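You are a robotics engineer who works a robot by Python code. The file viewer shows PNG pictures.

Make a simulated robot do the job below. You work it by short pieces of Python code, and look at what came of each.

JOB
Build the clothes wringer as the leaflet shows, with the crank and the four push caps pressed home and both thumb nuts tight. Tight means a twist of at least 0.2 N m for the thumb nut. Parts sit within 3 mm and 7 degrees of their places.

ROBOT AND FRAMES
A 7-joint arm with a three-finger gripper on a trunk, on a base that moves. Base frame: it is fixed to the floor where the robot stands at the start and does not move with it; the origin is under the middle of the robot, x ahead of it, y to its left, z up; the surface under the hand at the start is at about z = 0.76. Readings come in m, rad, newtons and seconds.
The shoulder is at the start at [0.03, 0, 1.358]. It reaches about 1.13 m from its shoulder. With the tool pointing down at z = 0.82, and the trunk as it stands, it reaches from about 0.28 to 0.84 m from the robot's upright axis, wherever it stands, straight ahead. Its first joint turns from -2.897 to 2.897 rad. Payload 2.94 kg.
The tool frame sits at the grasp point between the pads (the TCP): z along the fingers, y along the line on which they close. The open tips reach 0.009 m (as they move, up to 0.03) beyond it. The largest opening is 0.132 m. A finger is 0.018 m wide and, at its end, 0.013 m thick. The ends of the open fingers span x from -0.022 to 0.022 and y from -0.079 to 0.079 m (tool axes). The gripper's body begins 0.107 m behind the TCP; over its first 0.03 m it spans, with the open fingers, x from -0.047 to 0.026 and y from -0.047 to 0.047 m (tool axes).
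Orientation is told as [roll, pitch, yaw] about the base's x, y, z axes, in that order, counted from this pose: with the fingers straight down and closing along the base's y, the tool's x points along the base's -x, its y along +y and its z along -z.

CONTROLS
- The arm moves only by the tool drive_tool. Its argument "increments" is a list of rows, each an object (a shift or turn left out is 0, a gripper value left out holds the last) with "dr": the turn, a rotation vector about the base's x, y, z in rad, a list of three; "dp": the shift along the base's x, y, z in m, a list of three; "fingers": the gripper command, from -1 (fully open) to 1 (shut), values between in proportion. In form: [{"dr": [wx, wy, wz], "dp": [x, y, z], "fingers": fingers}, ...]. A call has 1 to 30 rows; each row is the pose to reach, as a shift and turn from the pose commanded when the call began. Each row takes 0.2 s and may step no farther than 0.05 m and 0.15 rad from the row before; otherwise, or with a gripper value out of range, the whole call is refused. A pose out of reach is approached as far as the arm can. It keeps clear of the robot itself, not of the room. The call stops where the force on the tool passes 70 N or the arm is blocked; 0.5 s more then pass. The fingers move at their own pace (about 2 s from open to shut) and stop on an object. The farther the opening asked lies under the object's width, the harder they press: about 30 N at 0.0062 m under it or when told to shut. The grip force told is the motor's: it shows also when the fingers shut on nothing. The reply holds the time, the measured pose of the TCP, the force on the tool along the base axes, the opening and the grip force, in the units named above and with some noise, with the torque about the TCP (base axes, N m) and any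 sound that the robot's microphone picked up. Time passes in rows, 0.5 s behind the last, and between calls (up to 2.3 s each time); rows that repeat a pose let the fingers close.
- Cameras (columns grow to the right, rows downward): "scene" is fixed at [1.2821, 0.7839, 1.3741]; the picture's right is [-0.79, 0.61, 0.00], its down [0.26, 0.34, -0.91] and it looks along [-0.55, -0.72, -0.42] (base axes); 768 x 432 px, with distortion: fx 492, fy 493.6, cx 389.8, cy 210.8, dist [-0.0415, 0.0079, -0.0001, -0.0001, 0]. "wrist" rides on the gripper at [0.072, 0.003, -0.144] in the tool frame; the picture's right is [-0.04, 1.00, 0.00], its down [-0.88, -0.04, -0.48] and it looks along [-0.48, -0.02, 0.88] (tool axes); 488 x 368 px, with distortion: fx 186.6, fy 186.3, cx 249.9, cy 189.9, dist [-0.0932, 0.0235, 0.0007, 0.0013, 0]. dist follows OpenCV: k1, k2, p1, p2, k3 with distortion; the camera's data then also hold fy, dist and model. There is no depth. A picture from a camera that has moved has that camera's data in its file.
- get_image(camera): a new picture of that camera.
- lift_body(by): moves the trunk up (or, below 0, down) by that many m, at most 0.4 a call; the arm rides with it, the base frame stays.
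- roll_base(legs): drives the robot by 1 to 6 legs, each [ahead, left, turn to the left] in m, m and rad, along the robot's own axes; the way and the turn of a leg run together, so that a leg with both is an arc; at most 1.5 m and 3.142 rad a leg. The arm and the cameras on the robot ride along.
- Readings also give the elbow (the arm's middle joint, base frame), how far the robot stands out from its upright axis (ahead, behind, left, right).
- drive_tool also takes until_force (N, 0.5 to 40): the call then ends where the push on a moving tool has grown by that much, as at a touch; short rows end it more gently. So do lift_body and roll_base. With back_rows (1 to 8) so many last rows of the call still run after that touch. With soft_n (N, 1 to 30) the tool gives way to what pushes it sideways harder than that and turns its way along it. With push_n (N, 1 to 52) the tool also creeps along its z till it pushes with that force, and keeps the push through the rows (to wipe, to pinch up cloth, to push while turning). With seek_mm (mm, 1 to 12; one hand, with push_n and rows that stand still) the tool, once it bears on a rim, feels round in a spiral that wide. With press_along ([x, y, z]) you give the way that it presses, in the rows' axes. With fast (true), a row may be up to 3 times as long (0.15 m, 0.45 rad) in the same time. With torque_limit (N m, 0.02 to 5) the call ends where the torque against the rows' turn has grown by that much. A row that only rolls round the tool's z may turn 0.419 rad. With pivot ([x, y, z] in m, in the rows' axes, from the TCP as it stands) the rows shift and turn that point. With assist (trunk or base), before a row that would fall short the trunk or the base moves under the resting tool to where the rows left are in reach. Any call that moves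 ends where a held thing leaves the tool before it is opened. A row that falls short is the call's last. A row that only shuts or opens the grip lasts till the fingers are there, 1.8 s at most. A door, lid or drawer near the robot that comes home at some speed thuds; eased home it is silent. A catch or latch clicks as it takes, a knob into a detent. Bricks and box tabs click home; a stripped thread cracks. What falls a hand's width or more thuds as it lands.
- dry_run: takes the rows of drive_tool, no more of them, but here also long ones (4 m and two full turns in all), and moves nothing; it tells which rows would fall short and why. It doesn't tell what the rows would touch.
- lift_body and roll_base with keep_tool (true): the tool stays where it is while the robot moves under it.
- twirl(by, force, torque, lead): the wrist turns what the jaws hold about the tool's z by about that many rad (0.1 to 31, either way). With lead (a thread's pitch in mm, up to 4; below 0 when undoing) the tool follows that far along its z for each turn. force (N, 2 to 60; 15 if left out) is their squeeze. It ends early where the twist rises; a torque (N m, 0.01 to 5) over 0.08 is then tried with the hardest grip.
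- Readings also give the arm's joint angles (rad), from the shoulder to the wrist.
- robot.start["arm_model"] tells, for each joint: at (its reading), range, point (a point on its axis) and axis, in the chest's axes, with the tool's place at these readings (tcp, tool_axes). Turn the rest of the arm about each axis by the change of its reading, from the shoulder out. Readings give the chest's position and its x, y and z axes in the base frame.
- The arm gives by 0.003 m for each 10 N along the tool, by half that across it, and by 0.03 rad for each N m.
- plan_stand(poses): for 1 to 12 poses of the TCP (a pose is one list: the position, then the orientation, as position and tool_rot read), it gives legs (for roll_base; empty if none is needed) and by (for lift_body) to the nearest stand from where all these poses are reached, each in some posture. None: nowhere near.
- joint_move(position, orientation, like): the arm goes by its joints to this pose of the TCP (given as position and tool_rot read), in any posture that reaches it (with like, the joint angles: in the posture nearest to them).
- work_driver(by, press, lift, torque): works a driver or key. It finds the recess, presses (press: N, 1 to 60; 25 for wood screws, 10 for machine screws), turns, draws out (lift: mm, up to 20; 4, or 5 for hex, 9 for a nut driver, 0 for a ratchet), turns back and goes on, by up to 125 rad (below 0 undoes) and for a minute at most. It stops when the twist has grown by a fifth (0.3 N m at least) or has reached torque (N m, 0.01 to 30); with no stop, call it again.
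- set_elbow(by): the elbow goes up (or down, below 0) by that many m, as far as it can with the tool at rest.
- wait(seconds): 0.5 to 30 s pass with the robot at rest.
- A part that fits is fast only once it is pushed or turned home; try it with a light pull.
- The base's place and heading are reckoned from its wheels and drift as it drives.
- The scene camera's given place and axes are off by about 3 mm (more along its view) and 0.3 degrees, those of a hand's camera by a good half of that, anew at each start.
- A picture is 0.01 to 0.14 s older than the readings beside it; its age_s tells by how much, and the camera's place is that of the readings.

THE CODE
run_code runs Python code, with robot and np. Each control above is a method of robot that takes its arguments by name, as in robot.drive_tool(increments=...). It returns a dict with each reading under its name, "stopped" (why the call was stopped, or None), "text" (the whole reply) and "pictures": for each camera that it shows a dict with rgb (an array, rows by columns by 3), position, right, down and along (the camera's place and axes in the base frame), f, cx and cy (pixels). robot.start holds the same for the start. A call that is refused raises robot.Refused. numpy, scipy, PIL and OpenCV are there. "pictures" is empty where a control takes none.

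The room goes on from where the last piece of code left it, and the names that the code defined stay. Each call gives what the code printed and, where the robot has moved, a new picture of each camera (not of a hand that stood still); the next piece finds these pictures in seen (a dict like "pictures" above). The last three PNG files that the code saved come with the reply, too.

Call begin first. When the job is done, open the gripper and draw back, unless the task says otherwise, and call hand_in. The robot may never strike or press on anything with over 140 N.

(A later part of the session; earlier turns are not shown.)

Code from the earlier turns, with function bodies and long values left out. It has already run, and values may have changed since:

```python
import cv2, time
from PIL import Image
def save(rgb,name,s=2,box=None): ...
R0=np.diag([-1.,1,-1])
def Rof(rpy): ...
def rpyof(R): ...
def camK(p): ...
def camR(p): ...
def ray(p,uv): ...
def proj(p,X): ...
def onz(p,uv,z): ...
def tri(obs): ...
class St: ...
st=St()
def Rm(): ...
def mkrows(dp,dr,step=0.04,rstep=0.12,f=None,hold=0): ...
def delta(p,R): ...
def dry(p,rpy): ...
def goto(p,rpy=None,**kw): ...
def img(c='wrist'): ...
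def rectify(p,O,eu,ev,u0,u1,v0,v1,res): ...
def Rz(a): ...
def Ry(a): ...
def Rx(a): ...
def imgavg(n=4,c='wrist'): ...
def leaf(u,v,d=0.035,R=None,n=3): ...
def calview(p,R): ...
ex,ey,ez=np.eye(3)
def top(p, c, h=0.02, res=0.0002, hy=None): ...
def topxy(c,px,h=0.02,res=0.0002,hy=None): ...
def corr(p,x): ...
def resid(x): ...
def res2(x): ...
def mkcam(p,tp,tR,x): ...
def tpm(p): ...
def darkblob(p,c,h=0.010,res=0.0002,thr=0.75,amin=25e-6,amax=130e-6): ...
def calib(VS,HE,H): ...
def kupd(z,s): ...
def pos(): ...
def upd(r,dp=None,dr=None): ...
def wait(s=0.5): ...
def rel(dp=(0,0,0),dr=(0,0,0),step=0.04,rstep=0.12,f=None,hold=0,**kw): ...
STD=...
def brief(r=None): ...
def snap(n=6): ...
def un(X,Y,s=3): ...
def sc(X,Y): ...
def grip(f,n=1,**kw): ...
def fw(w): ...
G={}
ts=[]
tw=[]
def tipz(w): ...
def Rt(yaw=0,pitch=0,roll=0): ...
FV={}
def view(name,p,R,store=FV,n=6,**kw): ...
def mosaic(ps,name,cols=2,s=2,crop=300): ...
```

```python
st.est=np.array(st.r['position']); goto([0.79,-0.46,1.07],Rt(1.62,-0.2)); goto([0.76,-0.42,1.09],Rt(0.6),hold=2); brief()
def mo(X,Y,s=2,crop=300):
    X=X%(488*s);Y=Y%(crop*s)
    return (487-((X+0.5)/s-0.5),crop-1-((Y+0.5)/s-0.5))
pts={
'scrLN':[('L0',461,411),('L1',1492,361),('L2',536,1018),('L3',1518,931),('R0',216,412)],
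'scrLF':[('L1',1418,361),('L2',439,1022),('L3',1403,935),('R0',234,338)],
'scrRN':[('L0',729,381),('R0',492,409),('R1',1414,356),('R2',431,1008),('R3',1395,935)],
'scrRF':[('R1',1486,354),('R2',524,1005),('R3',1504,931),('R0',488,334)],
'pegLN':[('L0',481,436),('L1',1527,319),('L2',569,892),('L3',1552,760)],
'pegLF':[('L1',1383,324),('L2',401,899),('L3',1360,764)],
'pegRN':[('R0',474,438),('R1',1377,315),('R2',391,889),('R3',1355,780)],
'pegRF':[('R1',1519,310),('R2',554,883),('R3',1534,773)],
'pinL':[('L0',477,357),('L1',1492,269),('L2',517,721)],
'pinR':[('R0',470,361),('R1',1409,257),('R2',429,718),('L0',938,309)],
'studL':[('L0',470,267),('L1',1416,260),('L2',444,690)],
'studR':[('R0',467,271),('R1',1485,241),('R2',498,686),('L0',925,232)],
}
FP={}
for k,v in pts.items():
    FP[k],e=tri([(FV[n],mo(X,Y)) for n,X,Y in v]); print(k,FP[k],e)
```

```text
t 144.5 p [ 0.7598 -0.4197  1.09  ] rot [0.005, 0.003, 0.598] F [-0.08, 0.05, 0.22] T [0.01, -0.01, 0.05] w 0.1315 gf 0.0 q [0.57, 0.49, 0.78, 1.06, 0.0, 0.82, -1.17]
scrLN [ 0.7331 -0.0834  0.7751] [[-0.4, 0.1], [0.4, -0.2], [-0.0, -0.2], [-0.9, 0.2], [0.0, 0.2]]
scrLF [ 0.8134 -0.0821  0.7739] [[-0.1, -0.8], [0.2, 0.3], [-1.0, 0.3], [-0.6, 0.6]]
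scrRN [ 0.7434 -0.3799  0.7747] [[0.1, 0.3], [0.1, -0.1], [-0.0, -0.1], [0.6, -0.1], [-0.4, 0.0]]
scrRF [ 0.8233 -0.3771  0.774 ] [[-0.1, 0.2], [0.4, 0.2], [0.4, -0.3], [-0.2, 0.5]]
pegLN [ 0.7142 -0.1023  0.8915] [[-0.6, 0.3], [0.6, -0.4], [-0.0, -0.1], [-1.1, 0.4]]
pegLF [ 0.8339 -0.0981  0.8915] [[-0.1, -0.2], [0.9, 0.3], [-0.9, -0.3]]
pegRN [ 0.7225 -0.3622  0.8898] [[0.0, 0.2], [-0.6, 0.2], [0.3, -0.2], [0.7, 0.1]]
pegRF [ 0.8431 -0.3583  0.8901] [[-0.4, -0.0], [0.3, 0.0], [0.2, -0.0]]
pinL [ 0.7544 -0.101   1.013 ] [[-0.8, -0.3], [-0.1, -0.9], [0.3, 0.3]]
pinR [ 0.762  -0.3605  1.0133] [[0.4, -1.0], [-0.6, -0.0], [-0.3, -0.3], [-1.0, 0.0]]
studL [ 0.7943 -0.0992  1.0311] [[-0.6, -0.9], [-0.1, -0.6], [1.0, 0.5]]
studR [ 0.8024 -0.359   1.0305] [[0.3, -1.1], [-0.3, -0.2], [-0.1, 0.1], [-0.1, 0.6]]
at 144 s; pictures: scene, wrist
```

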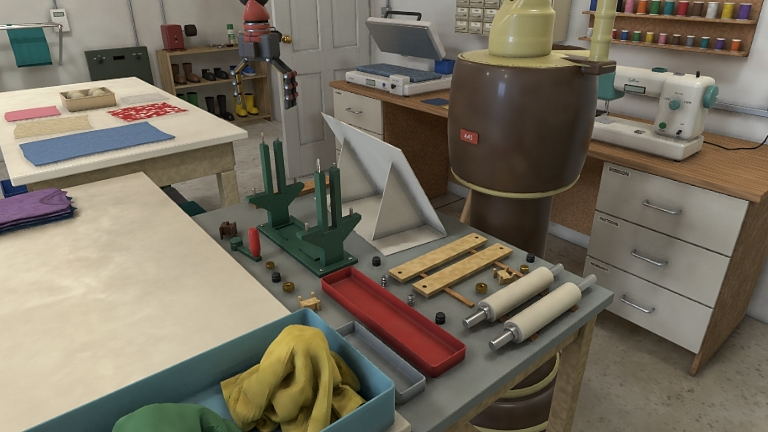

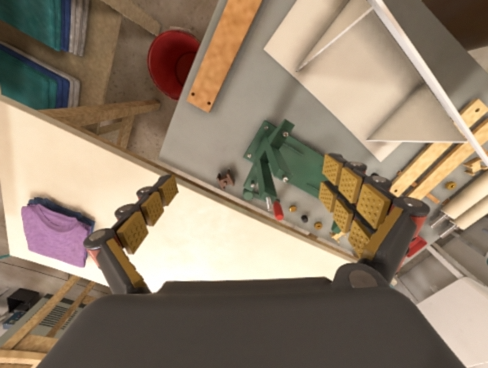

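```python
FC=np.array([0.7784,-0.2302,0.]); FY=0.0335
def F(b,a,z): return FC+Rz(FY)@np.array([b,a,z])
def Finv(X): return (np.array(X)-FC)@Rz(FY)
for k in FP: print(k,(Finv(FP[k])*1000).round(1))
def gridimg(im,u0,u1,v0,v1,res,g=0.01,off=(0,0),lab=True):
    im=np.ascontiguousarray(im).copy(); ov=im.copy()
    for u in np.arange(np.ceil(u0/g-1e-6)*g,u1,g):
        x=int(round((u-u0)/res)); cv2.line(ov,(x,0),(x,im.shape[0]),(0,255,255) if abs(u)>1e-6 else (255,0,255),1)
    for v in np.arange(np.ceil(v0/g-1e-6)*g,v1,g):
        y=int(round((v1-v)/res)); cv2.line(ov,(0,y),(im.shape[1],y),(0,255,255) if abs(v)>1e-6 else (255,0,255),1)
    im=cv2.addWeighted(im,0.72,ov,0.28,0)
    if lab:
        for u in np.arange(np.ceil(u0/g-1e-6)*g,u1,g): cv2.putText(im,'%d'%round((u+off[0])*1000),(int(round((u-u0)/res))+1,10),0,0.35,(255,0,0),1)
        for v in np.arange(np.ceil(v0/g-1e-6)*g,v1,g): cv2.putText(im,'%d'%round((v+off[1])*1000),(0,int(round((v1-v)/res))-1),0,0.35,(255,0,0),1)
    return im
def gam(a,g=0.75): return (255*(a/255.)**g).astype(np.uint8)
def plane(p,O,eu,ev,u0,u1,v0,v1,res,g=0.01,gm=0.75,off=(0,0)):
    return gridimg(gam(rectify(p,np.array(O,float),eu,ev,u0,u1,v0,v1,res),gm),u0,u1,v0,v1,res,g,off)
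eb,ea=Rz(FY)@ex,Rz(FY)@ey
ims=[plane(FV[k],F(0,a,0),eb,ez,-0.08,0.08,0.755,1.04,0.00025) for k,a in [('L2',0.139),('L3',0.139),('R2',-0.139)]]
Image.fromarray(np.hstack(ims)).save('a.png')
ims=[plane(FV[k],F(0,0,0.773),-ea,eb,-0.17,0.17,-0.06,0.06,0.00022) for k in ['M0','R0']]
Image.fromarray(np.vstack(ims)).save('b.png')
ims=[plane(FV[k],F(0,a,1.003),-ea,eb,-0.02,0.02,-0.04,0.04,0.0001,g=0.005) for k,a in [('L0',0.13),('L1',0.13),('R0',-0.13),('R1',-0.13)]]
Image.fromarray(np.hstack(ims)).save('c.png')
```

```text
scrLN [-40.3 148.3 775.1]
scrLF [ 40.  146.9 773.9]
scrRN [ -40.  -148.5  774.7]
scrRF [  39.9 -148.4  774. ]
pegLN [-59.9 130.  891.5]
pegLF [ 59.9 130.1 891.5]
pegRN [ -60.3 -130.1  889.8]
pegRF [  60.3 -130.2  890.1]
pinL [ -19.7  129.9 1013. ]
pinR [ -20.8 -129.7 1013.3]
studL [  20.3  130.4 1031.1]
studR [  19.6 -129.5 1030.5]
at 144 s; pictures: a.png, b.png, c.png
```

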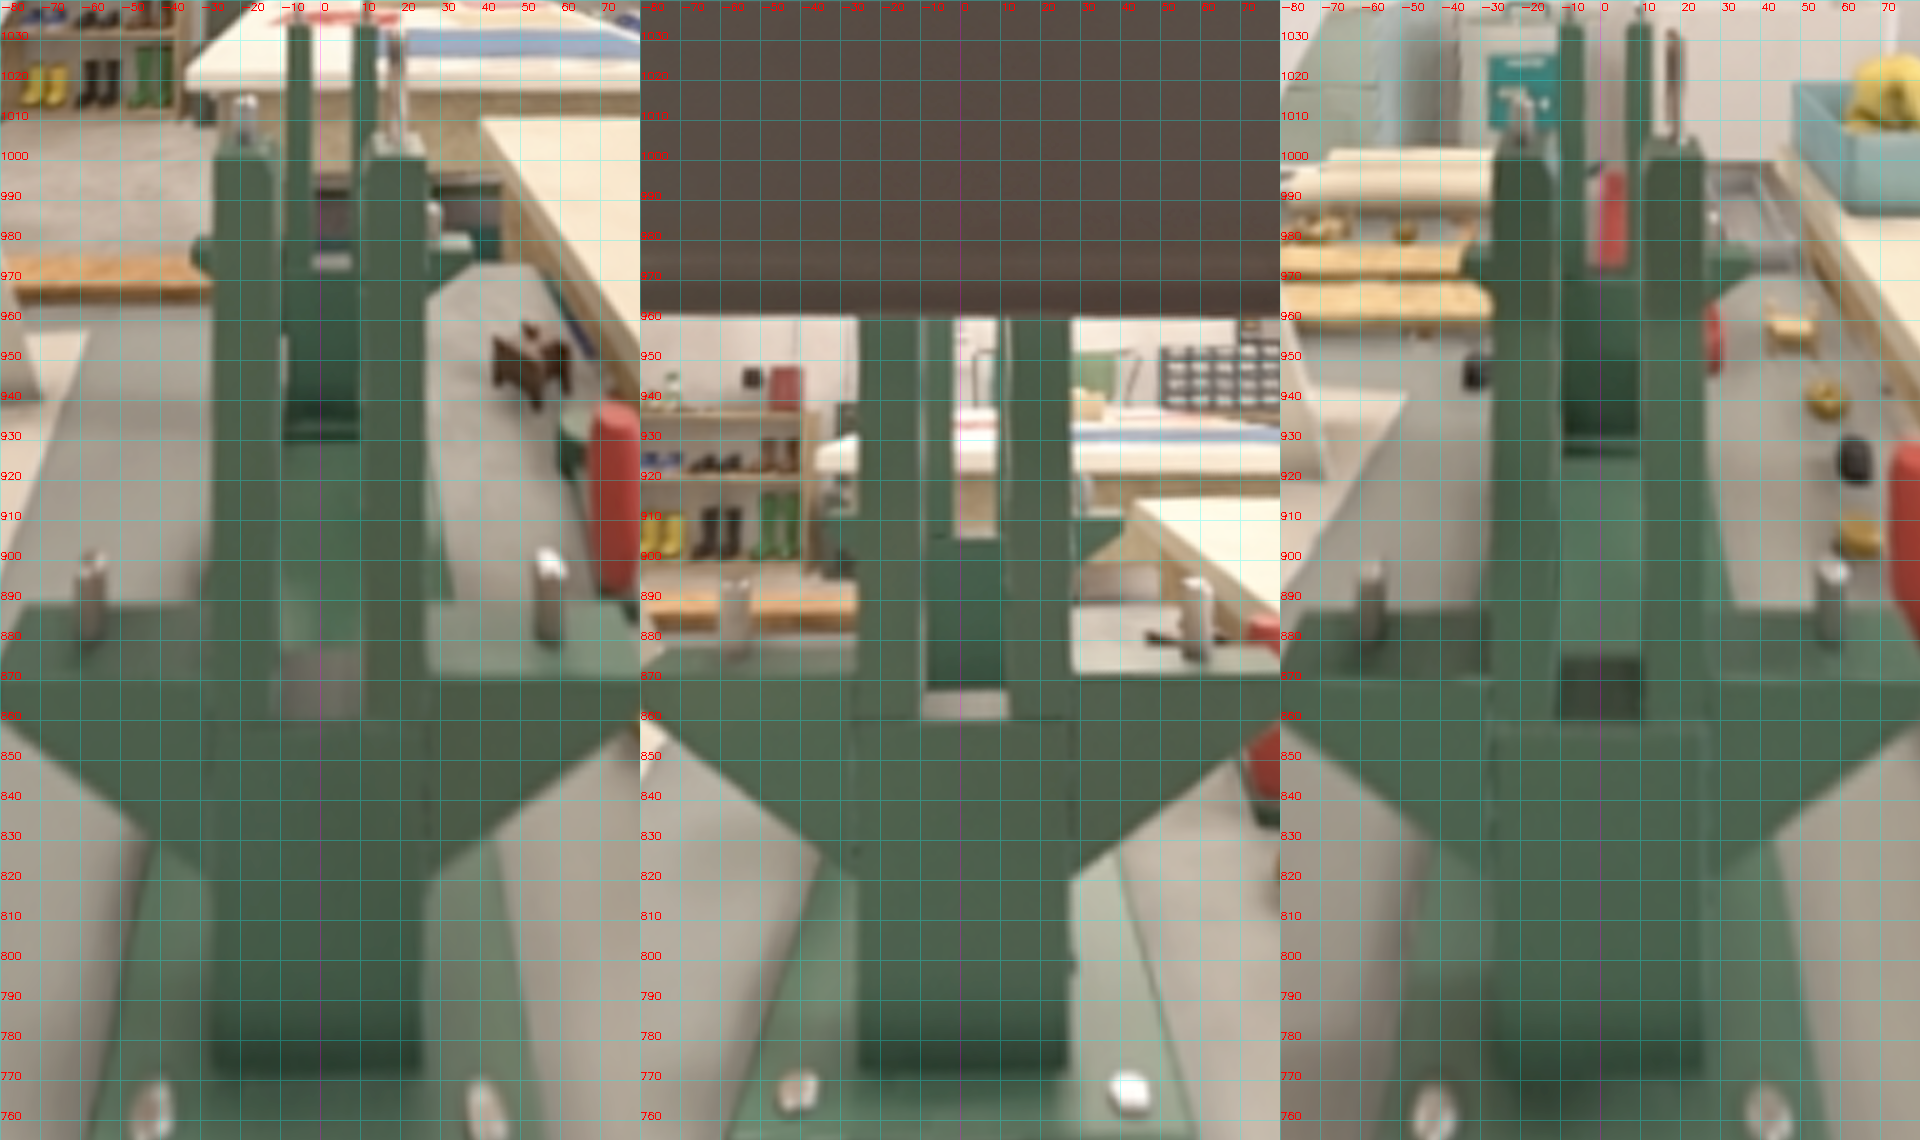

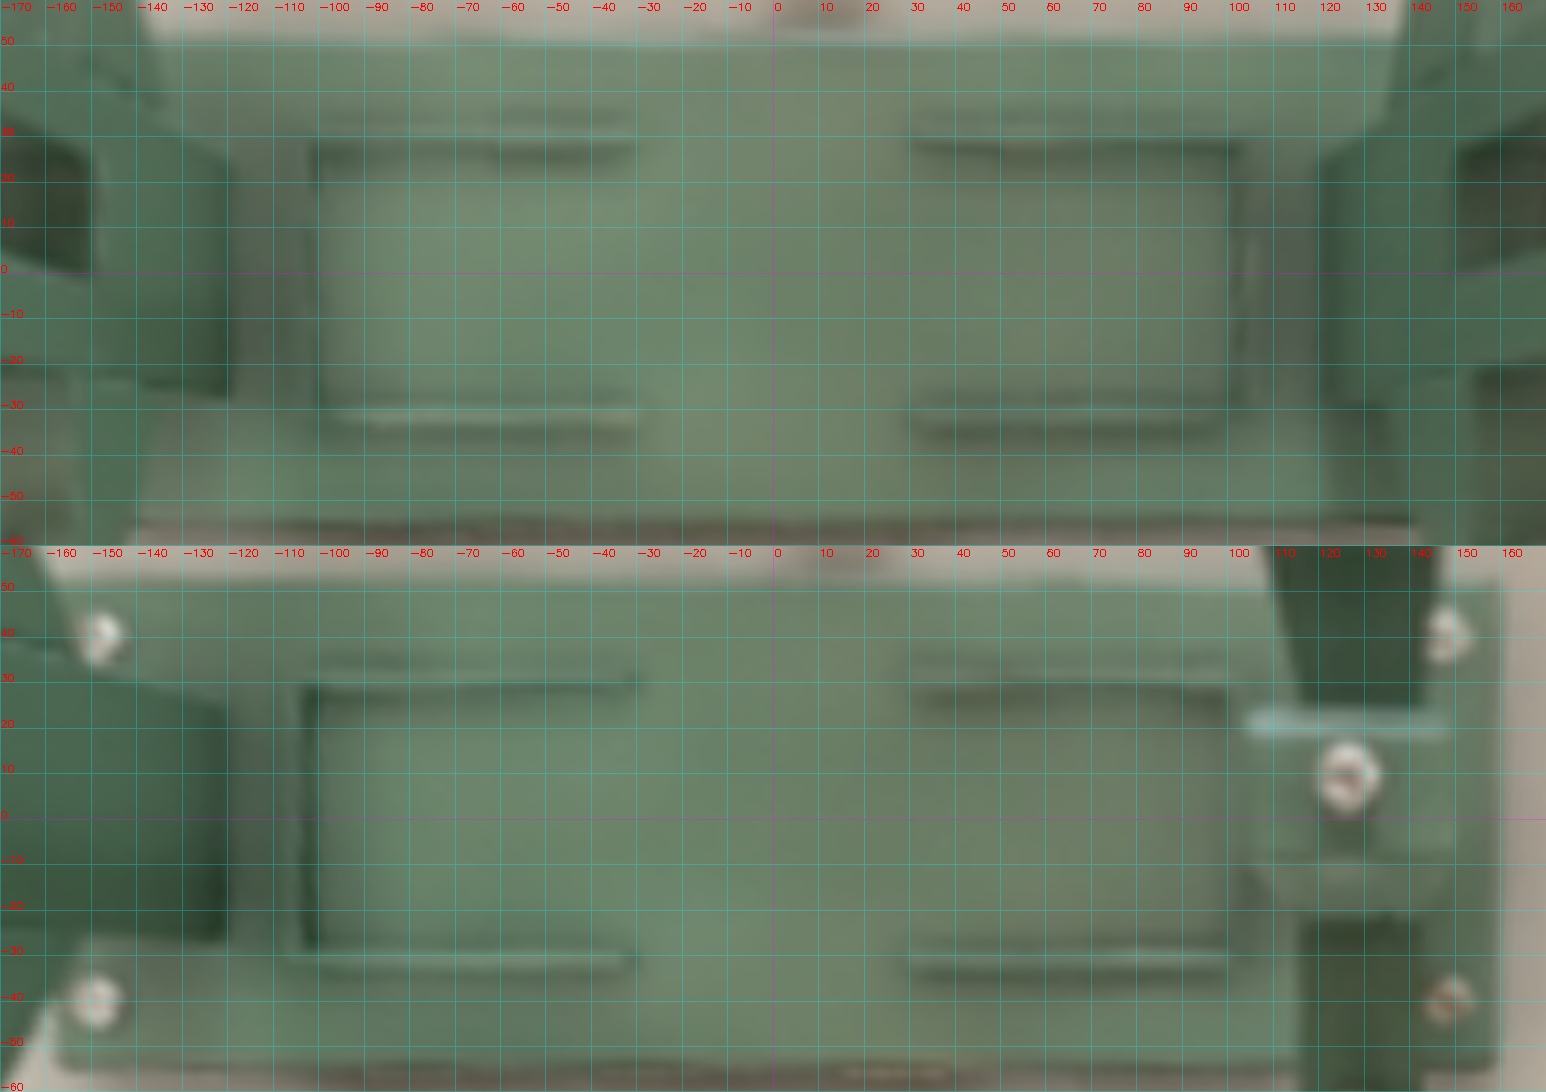

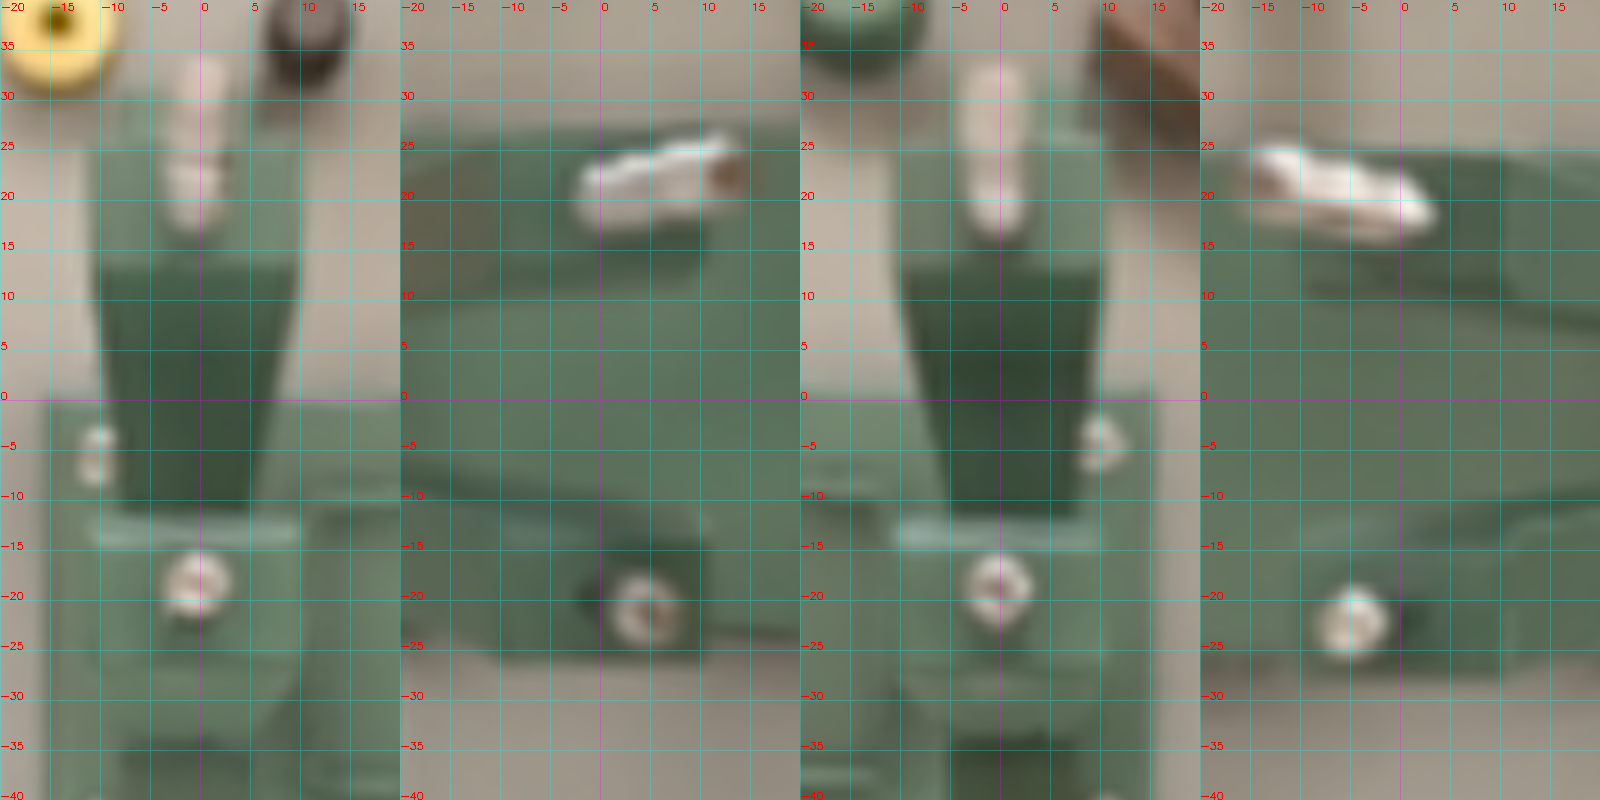

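```python
goto([0.80,0.0,1.10],Rt(0)); 
view('T0',[0.885,0.24,0.93],Rt(0))
view('T1',[0.87,0.23,0.93],Rt(-1.53))
view('T2',[0.88,0.02,0.90],Rt(-1.53))
mosaic([FV[k] for k in ['T0','T1','T2']],'a.png')
def topg(p,c,h,hy,res,g=0.01,yaw=0,gm=0.8):
    return plane(p,c,-Rz(yaw)@ey,Rz(yaw)@ex,-hy,hy,-h,h,res,g,gm)
Image.fromarray(np.vstack([topg(FV[k],[0.89,0.235,0.782],0.07,0.13,0.0002) for k in ['T0','T1']])).save('b.png')
```

```text
t 150.8 p [0.8841 0.2375 0.9287] rot [-0.004, 0.002, -0.004] F [0.15, 0.2, -0.17] T [0.02, 0.01, 0.01] w 0.1315 gf 0.0 q [-0.41, 0.99, 0.6, 0.73, -0.0, 0.81, 0.42]
t 154.3 p [0.8701 0.2296 0.9306] rot [0.0, -0.005, -1.525] F [0.1, -0.08, 0.03] T [0.02, -0.02, -0.03] w 0.1315 gf 0.1 q [-0.41, 0.94, 0.63, 0.8, -0.0, 0.77, 1.94]
t 157.3 p [0.8806 0.0202 0.8997] rot [-0.003, 0.0, -1.533] F [0.14, -0.33, -0.06] T [0.02, 0.02, -0.02] w 0.1315 gf 0.1 q [-0.12, 0.86, 0.73, 0.9, 0.0, 0.65, 1.65]
at 157 s; pictures: scene, wrist, a.png, b.png
```

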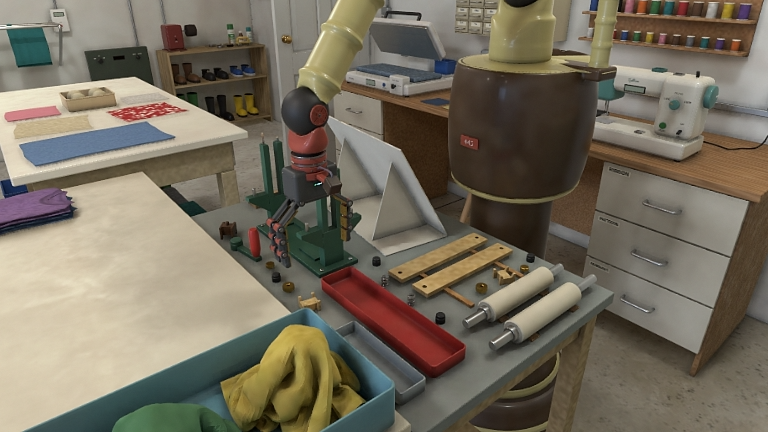

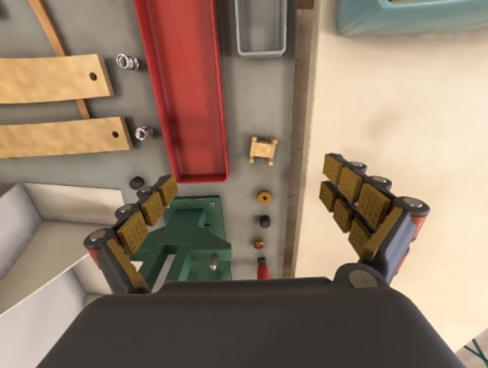

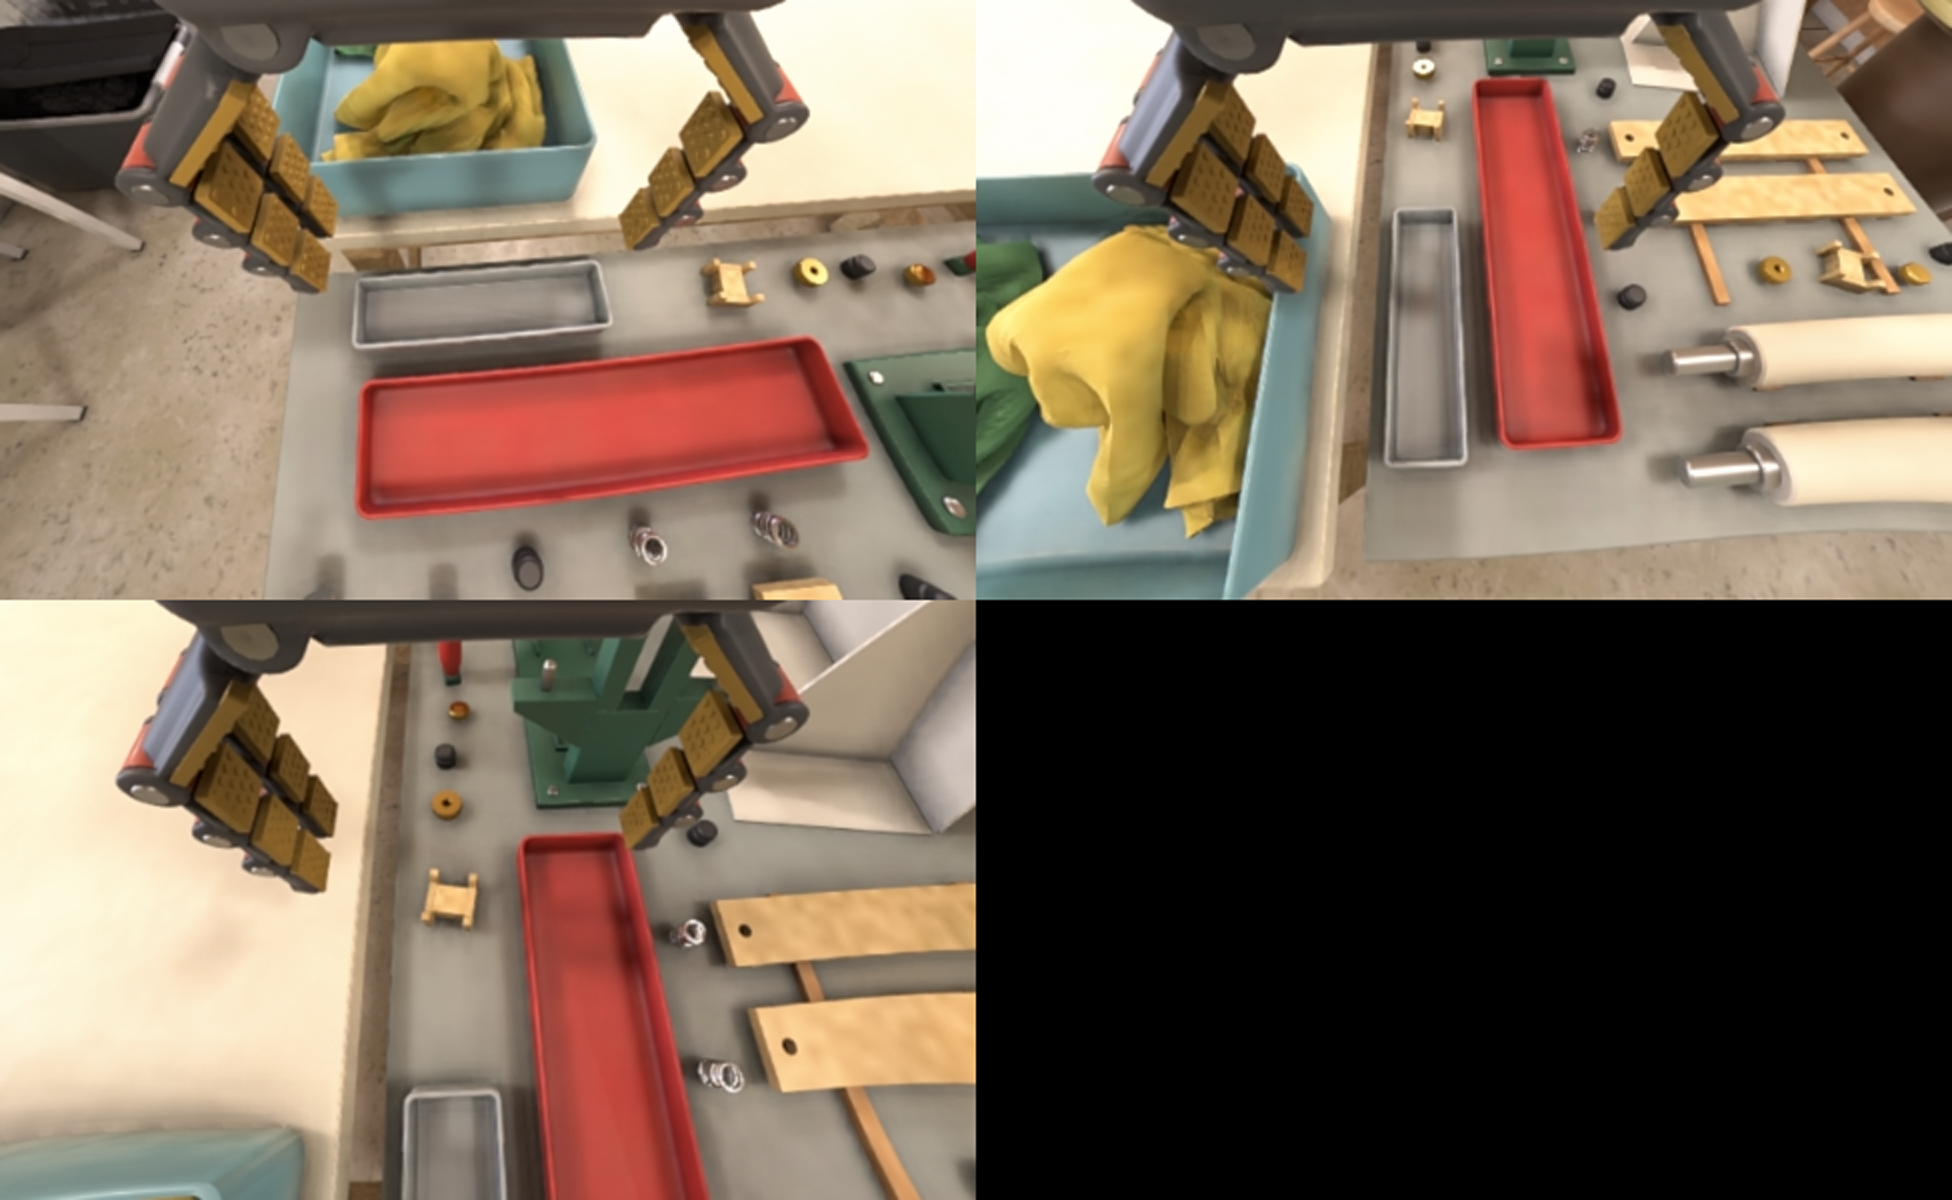

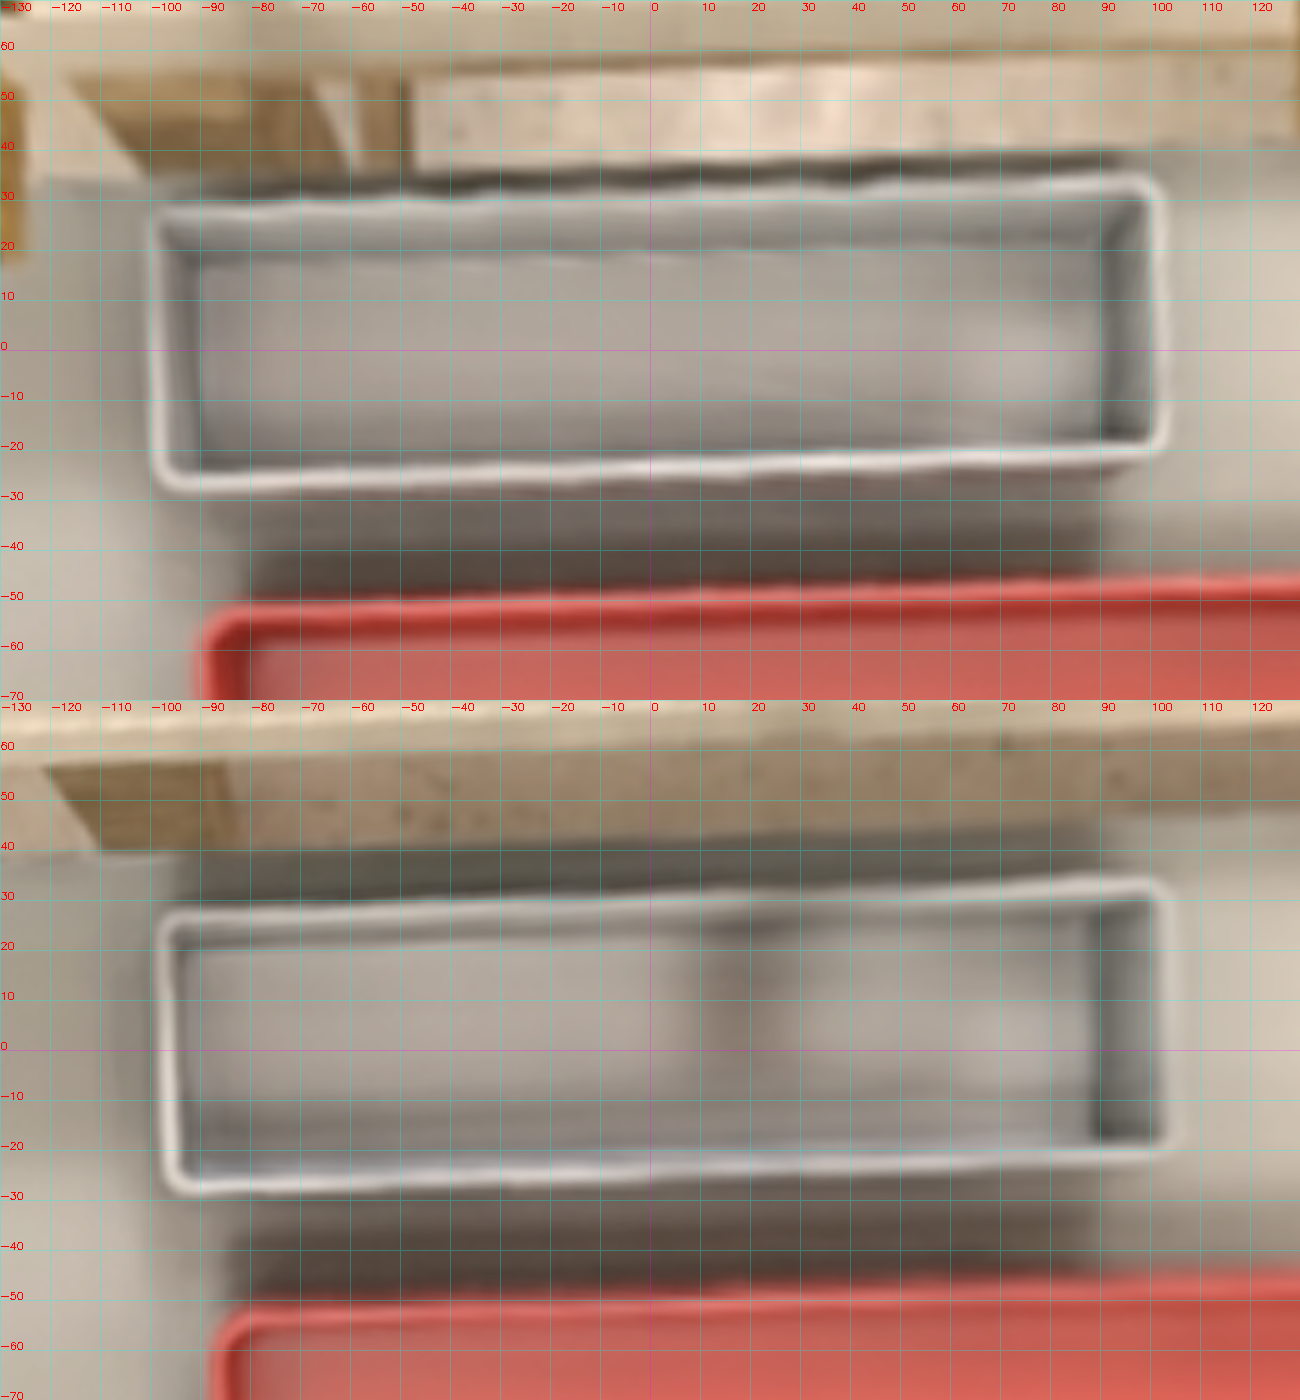

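```python
YW=FY-np.pi/2
goto([0.89,0.09,0.86],Rt(YW),f=fw(0.02)); grip(fw(0.02),2)
goto([0.89,0.09,0.80],Rt(YW),hold=2); snap(1); brief(); z0=pos()[2]
r=rel([0,0,-0.02],step=0.001,until_force=3); brief()
r=wait(0.5); brief(); print(pos()[2]-tipz(0.02))
rel([0,0,0.02],hold=2); brief()
```

```text
t 160.6 p [0.8907 0.0886 0.8009] rot [0.007, 0.0, -1.538] F [0.28, 0.32, -0.43] T [-0.02, 0.0, -0.04] w 0.0198 gf 0.0 q [-0.22, 1.15, 0.63, 0.71, -0.0, 0.64, 1.75]
  >> stopped in row 15: the force on the tool changed by as much as was asked; the commanded pose now lies on the row's line, as far along as the tool got
t 164.1 p [0.8913 0.089  0.7888] rot [0.006, 0.001, -1.537] F [-0.5, 0.0, 0.5] T [-0.02, 0.06, 0.01] w 0.0198 gf 0.3 q [-0.22, 1.19, 0.62, 0.69, 0.0, 0.64, 1.74]
t 164.6 p [0.8913 0.0889 0.7888] rot [0.006, 0.001, -1.537] F [-0.24, 0.66, 0.67] T [-0.01, 0.01, -0.02] w 0.0198 gf 0.4 q [-0.22, 1.18, 0.62, 0.69, 0.0, 0.64, 1.74]
0.7603584431364504
t 165.6 p [0.891  0.0887 0.8096] rot [0.008, -0.001, -1.535] F [-0.18, 0.22, 0.6] T [-0.02, 0.0, 0.02] w 0.0198 gf 0.1 q [-0.22, 1.13, 0.63, 0.72, -0.0, 0.64, 1.75]
at 166 s; pictures: scene, wrist
```

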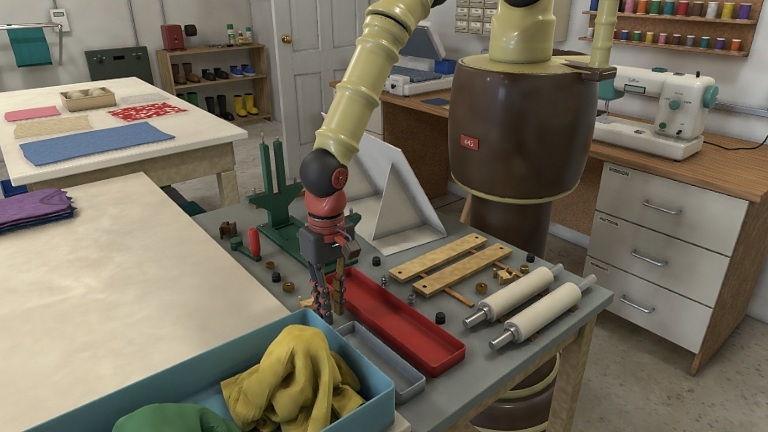

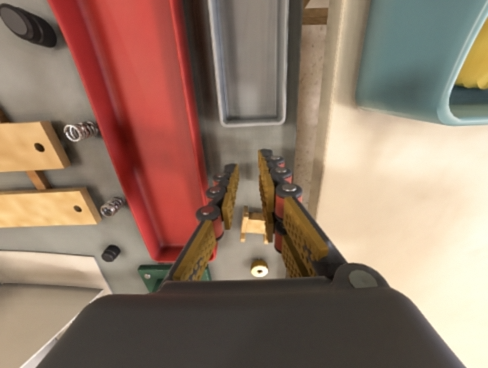

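```python
def fine(p,R,n=2,tolp=0.0003,tolr=0.003,**kw):
    R=np.array(R) if np.shape(R)==(3,3) else Rof(R)
    for i in range(n):
        dp,dr=delta(p,R)
        if np.linalg.norm(dp)<tolp and np.linalg.norm(dr)<tolr: break
        r=rel(dp,dr,hold=2,**kw)
        if r['stopped']: break
goto([0.89,0.09,0.86]); grip(fw(0.065),2)
goto([0.8935,0.2332,0.86],Rt(YW)); fine([0.8935,0.2332,0.828],Rt(YW)); w=snap(); brief()
Image.fromarray(topg(w,[0.8935,0.2332,0.785],0.06,0.12,0.0002,yaw=FY)).save('a.png')
```

```text
t 170.7 p [0.8937 0.234  0.8281] rot [0.003, -0.002, -1.536] F [0.0, -0.1, 0.32] T [-0.02, -0.03, -0.03] w 0.0651 gf 0.0 q [-0.41, 1.24, 0.5, 0.62, -0.01, 0.77, 1.94]
at 171 s; pictures: scene, wrist, a.png
```

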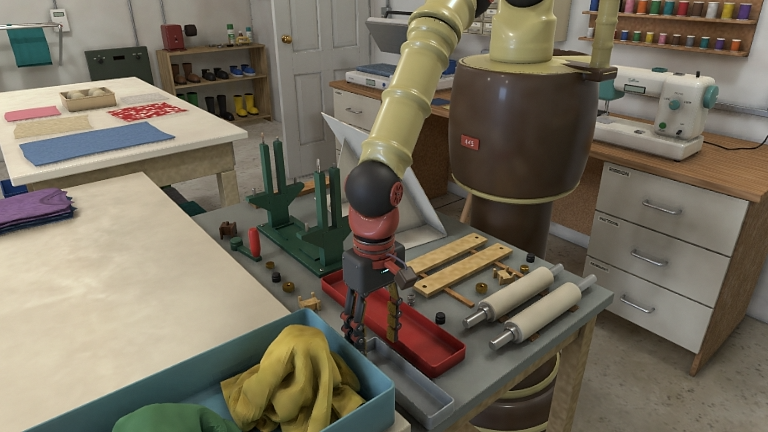

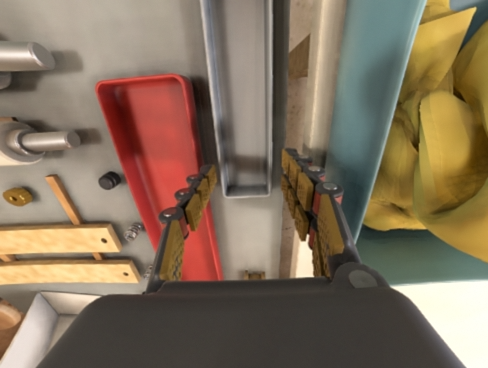

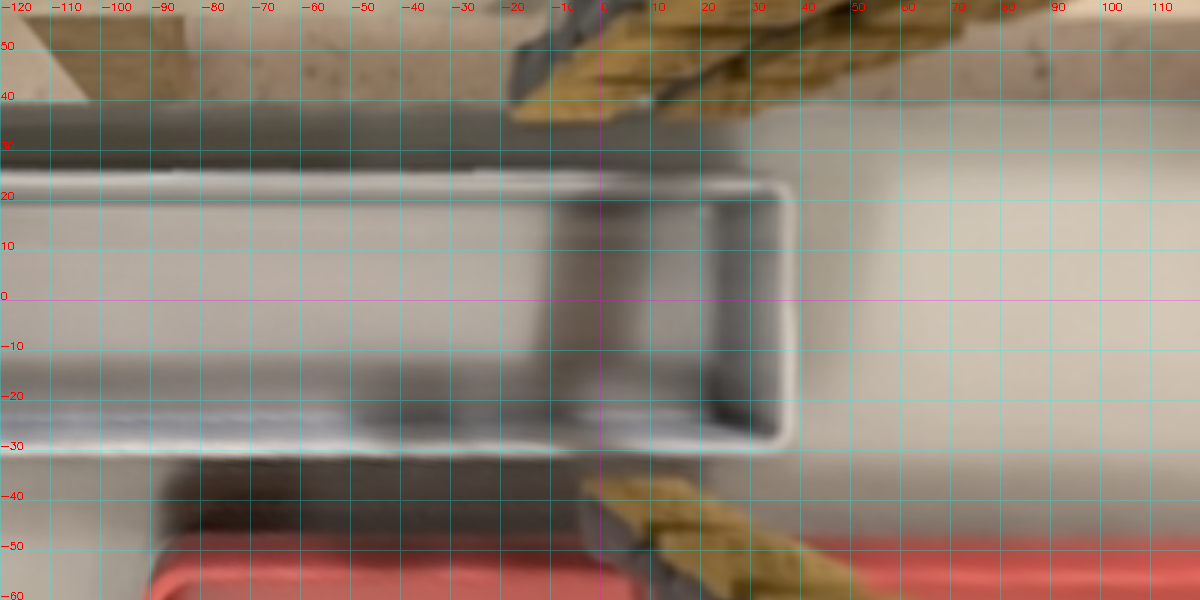

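```python
print(st.r['text'])
rel([0,0,0.05],step=0.02)
view('T3',[0.890,0.285,0.88],Rt(YW),step=0.02)
Image.fromarray(topg(FV['T3'],[0.8885,0.295,0.785],0.06,0.13,0.0002,yaw=FY)).save('a.png')
s_=imgavg(6,'scene'); save(s_['rgb'],'b.png',3.5,(190,100,630,432))
```

```text
clock: 170.7
position: [0.8941, 0.2349, 0.8281]
tool_rot: [0.003, -0.002, -1.536]
wrist_force: [0.4, 0.1, -0.4]
mean force: [0.0, -0.1, 0.32]
wrist_torque: [-0.02, -0.03, -0.03]
gripper_width: 0.0651
gripper_force: 0.0
joint angles: [-0.407, 1.244, 0.497, 0.618, -0.007, 0.771, 1.941]
elbow: [0.5923, 0.1057, 1.3649]
joints allow a turn about the tool's z of: [1.047, -4.887]
trunk travel left (down, up): [-0.438, 0.102]
robot x, y, heading: [0.1696, -0.0608, -0.004]
stands out: [0.786, 0.301, 0.393, 0.27]
chest position: [0.1794, -0.0553, 1.3731]
chest axes: [[1.0, -0.0047, -0.0064], [0.0047, 1.0, -0.0036], [0.0065, 0.0036, 1.0]]
t 173.9 p [0.8905 0.2849 0.8801] rot [-0.003, 0.0, -1.538] F [-0.07, -0.06, 0.11] T [0.02, 0.02, 0.01] w 0.0651 gf 0.0 q [-0.47, 1.19, 0.47, 0.64, 0.0, 0.84, 2.0]
at 174 s; pictures: scene, wrist, a.png, b.png
```

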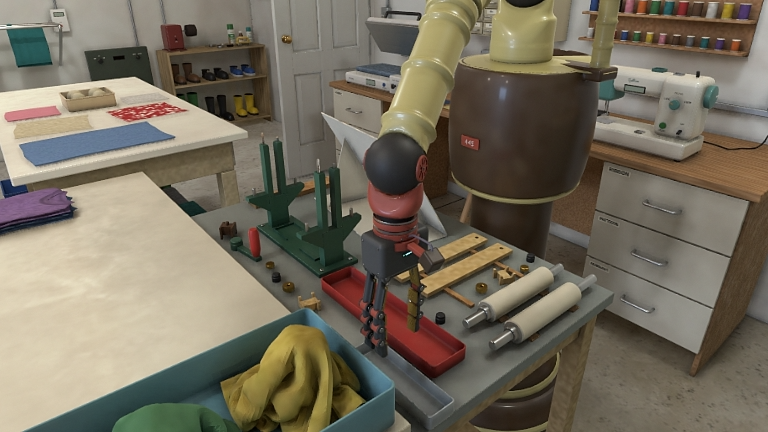

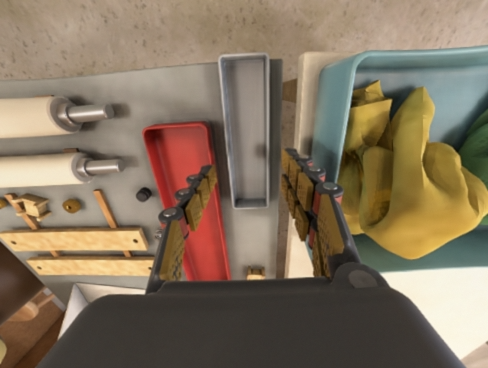

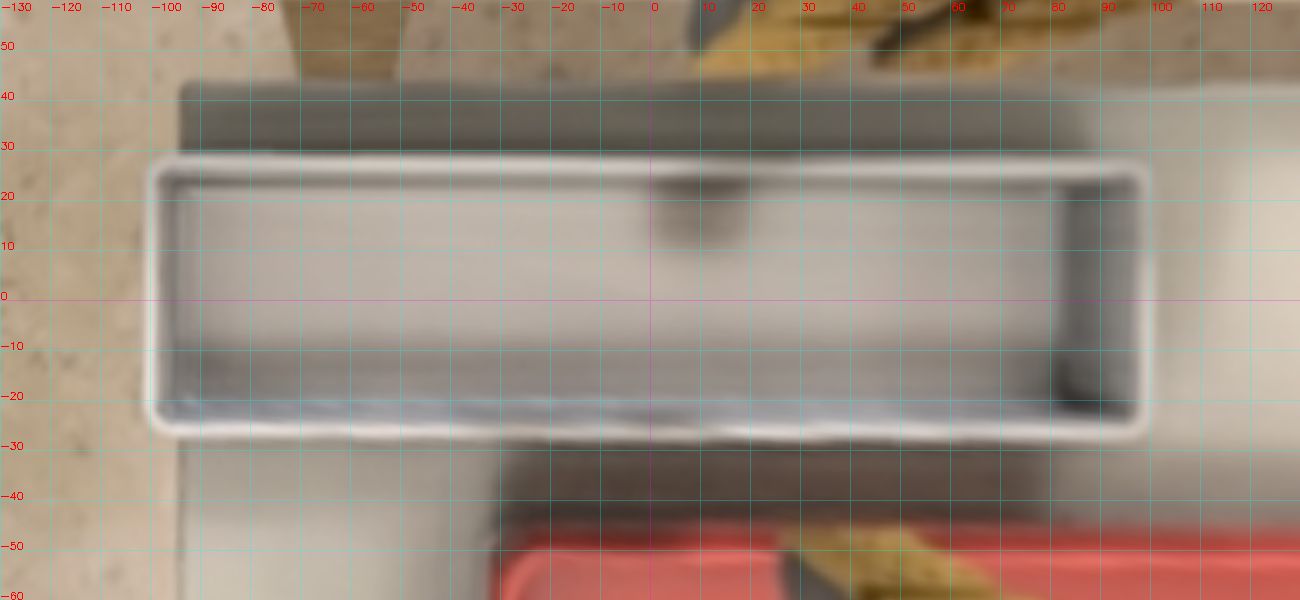

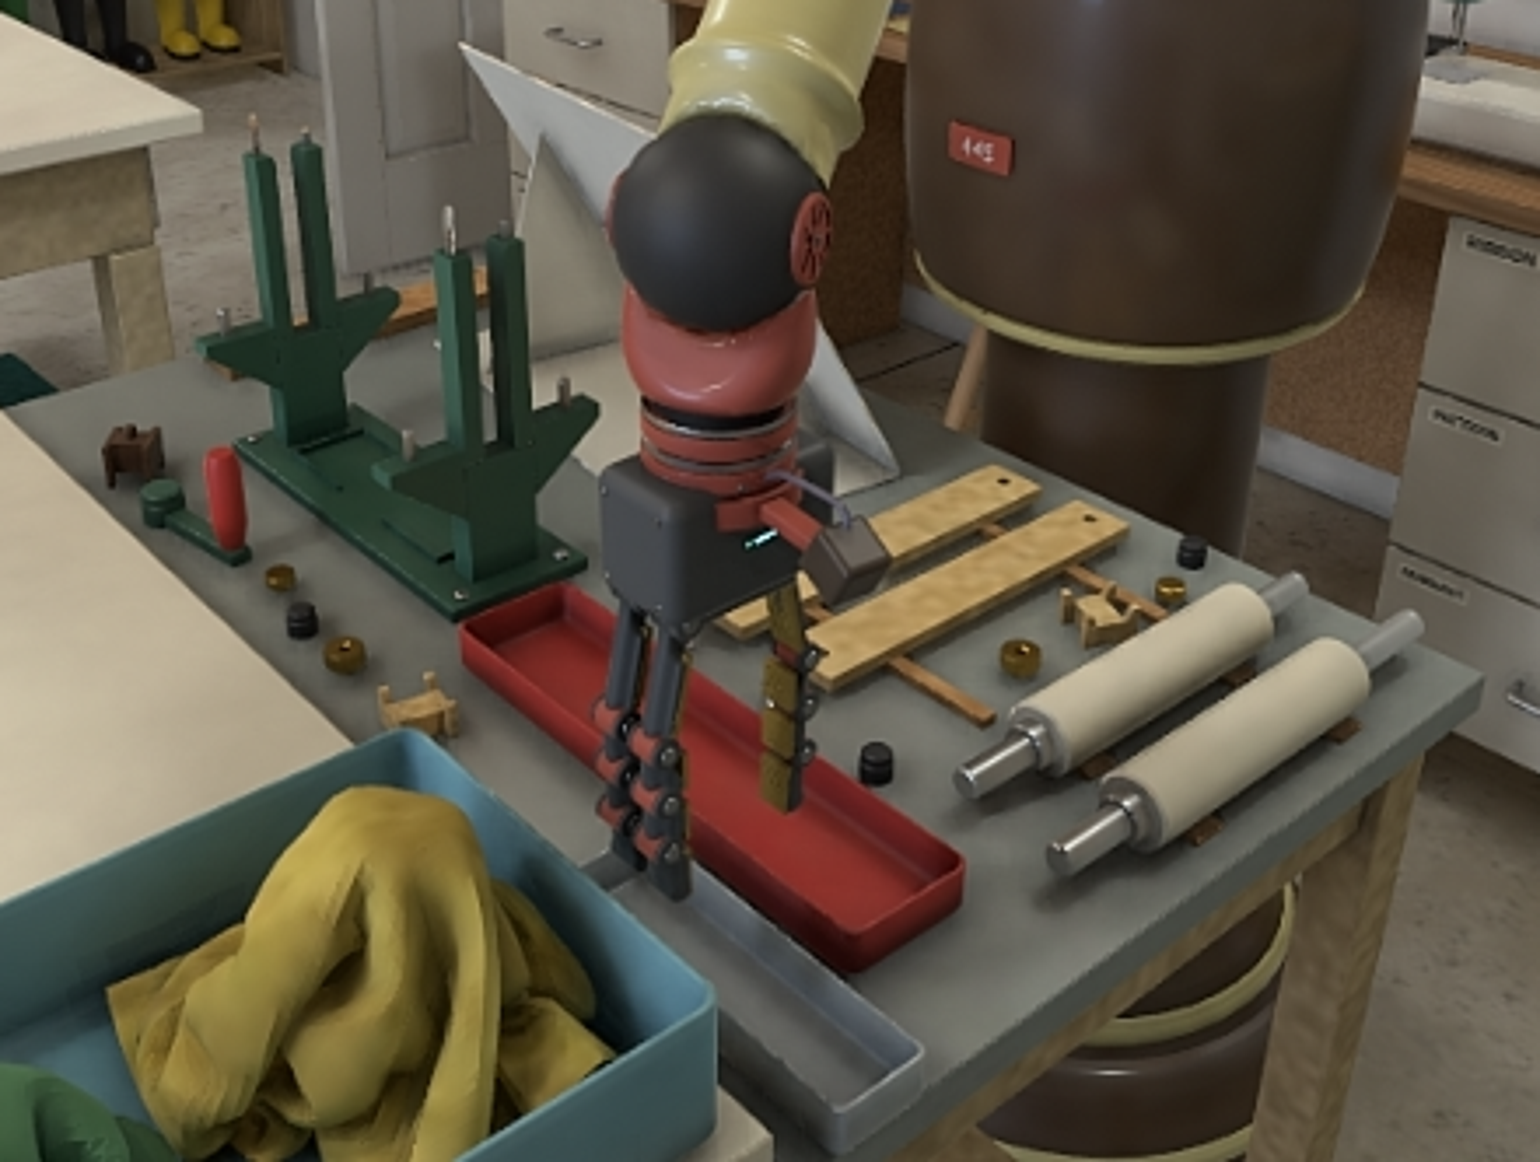

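```python
goto([0.889,0.2955,0.83],Rt(YW-0.005),step=0.015); fine([0.889,0.2955,0.83],Rt(YW-0.005)); w=snap(); brief()
Image.fromarray(topg(w,[0.8885,0.295,0.785],0.06,0.13,0.0002,yaw=FY)).save('a.png')
```

```text
t 176.4 p [0.8889 0.2951 0.8308] rot [-0.002, 0.004, -1.544] F [-0.16, 0.35, -0.1] T [0.03, 0.03, 0.01] w 0.0651 gf 0.0 q [-0.48, 1.33, 0.42, 0.55, 0.01, 0.84, 2.01]
at 176 s; pictures: scene, wrist, a.png
```

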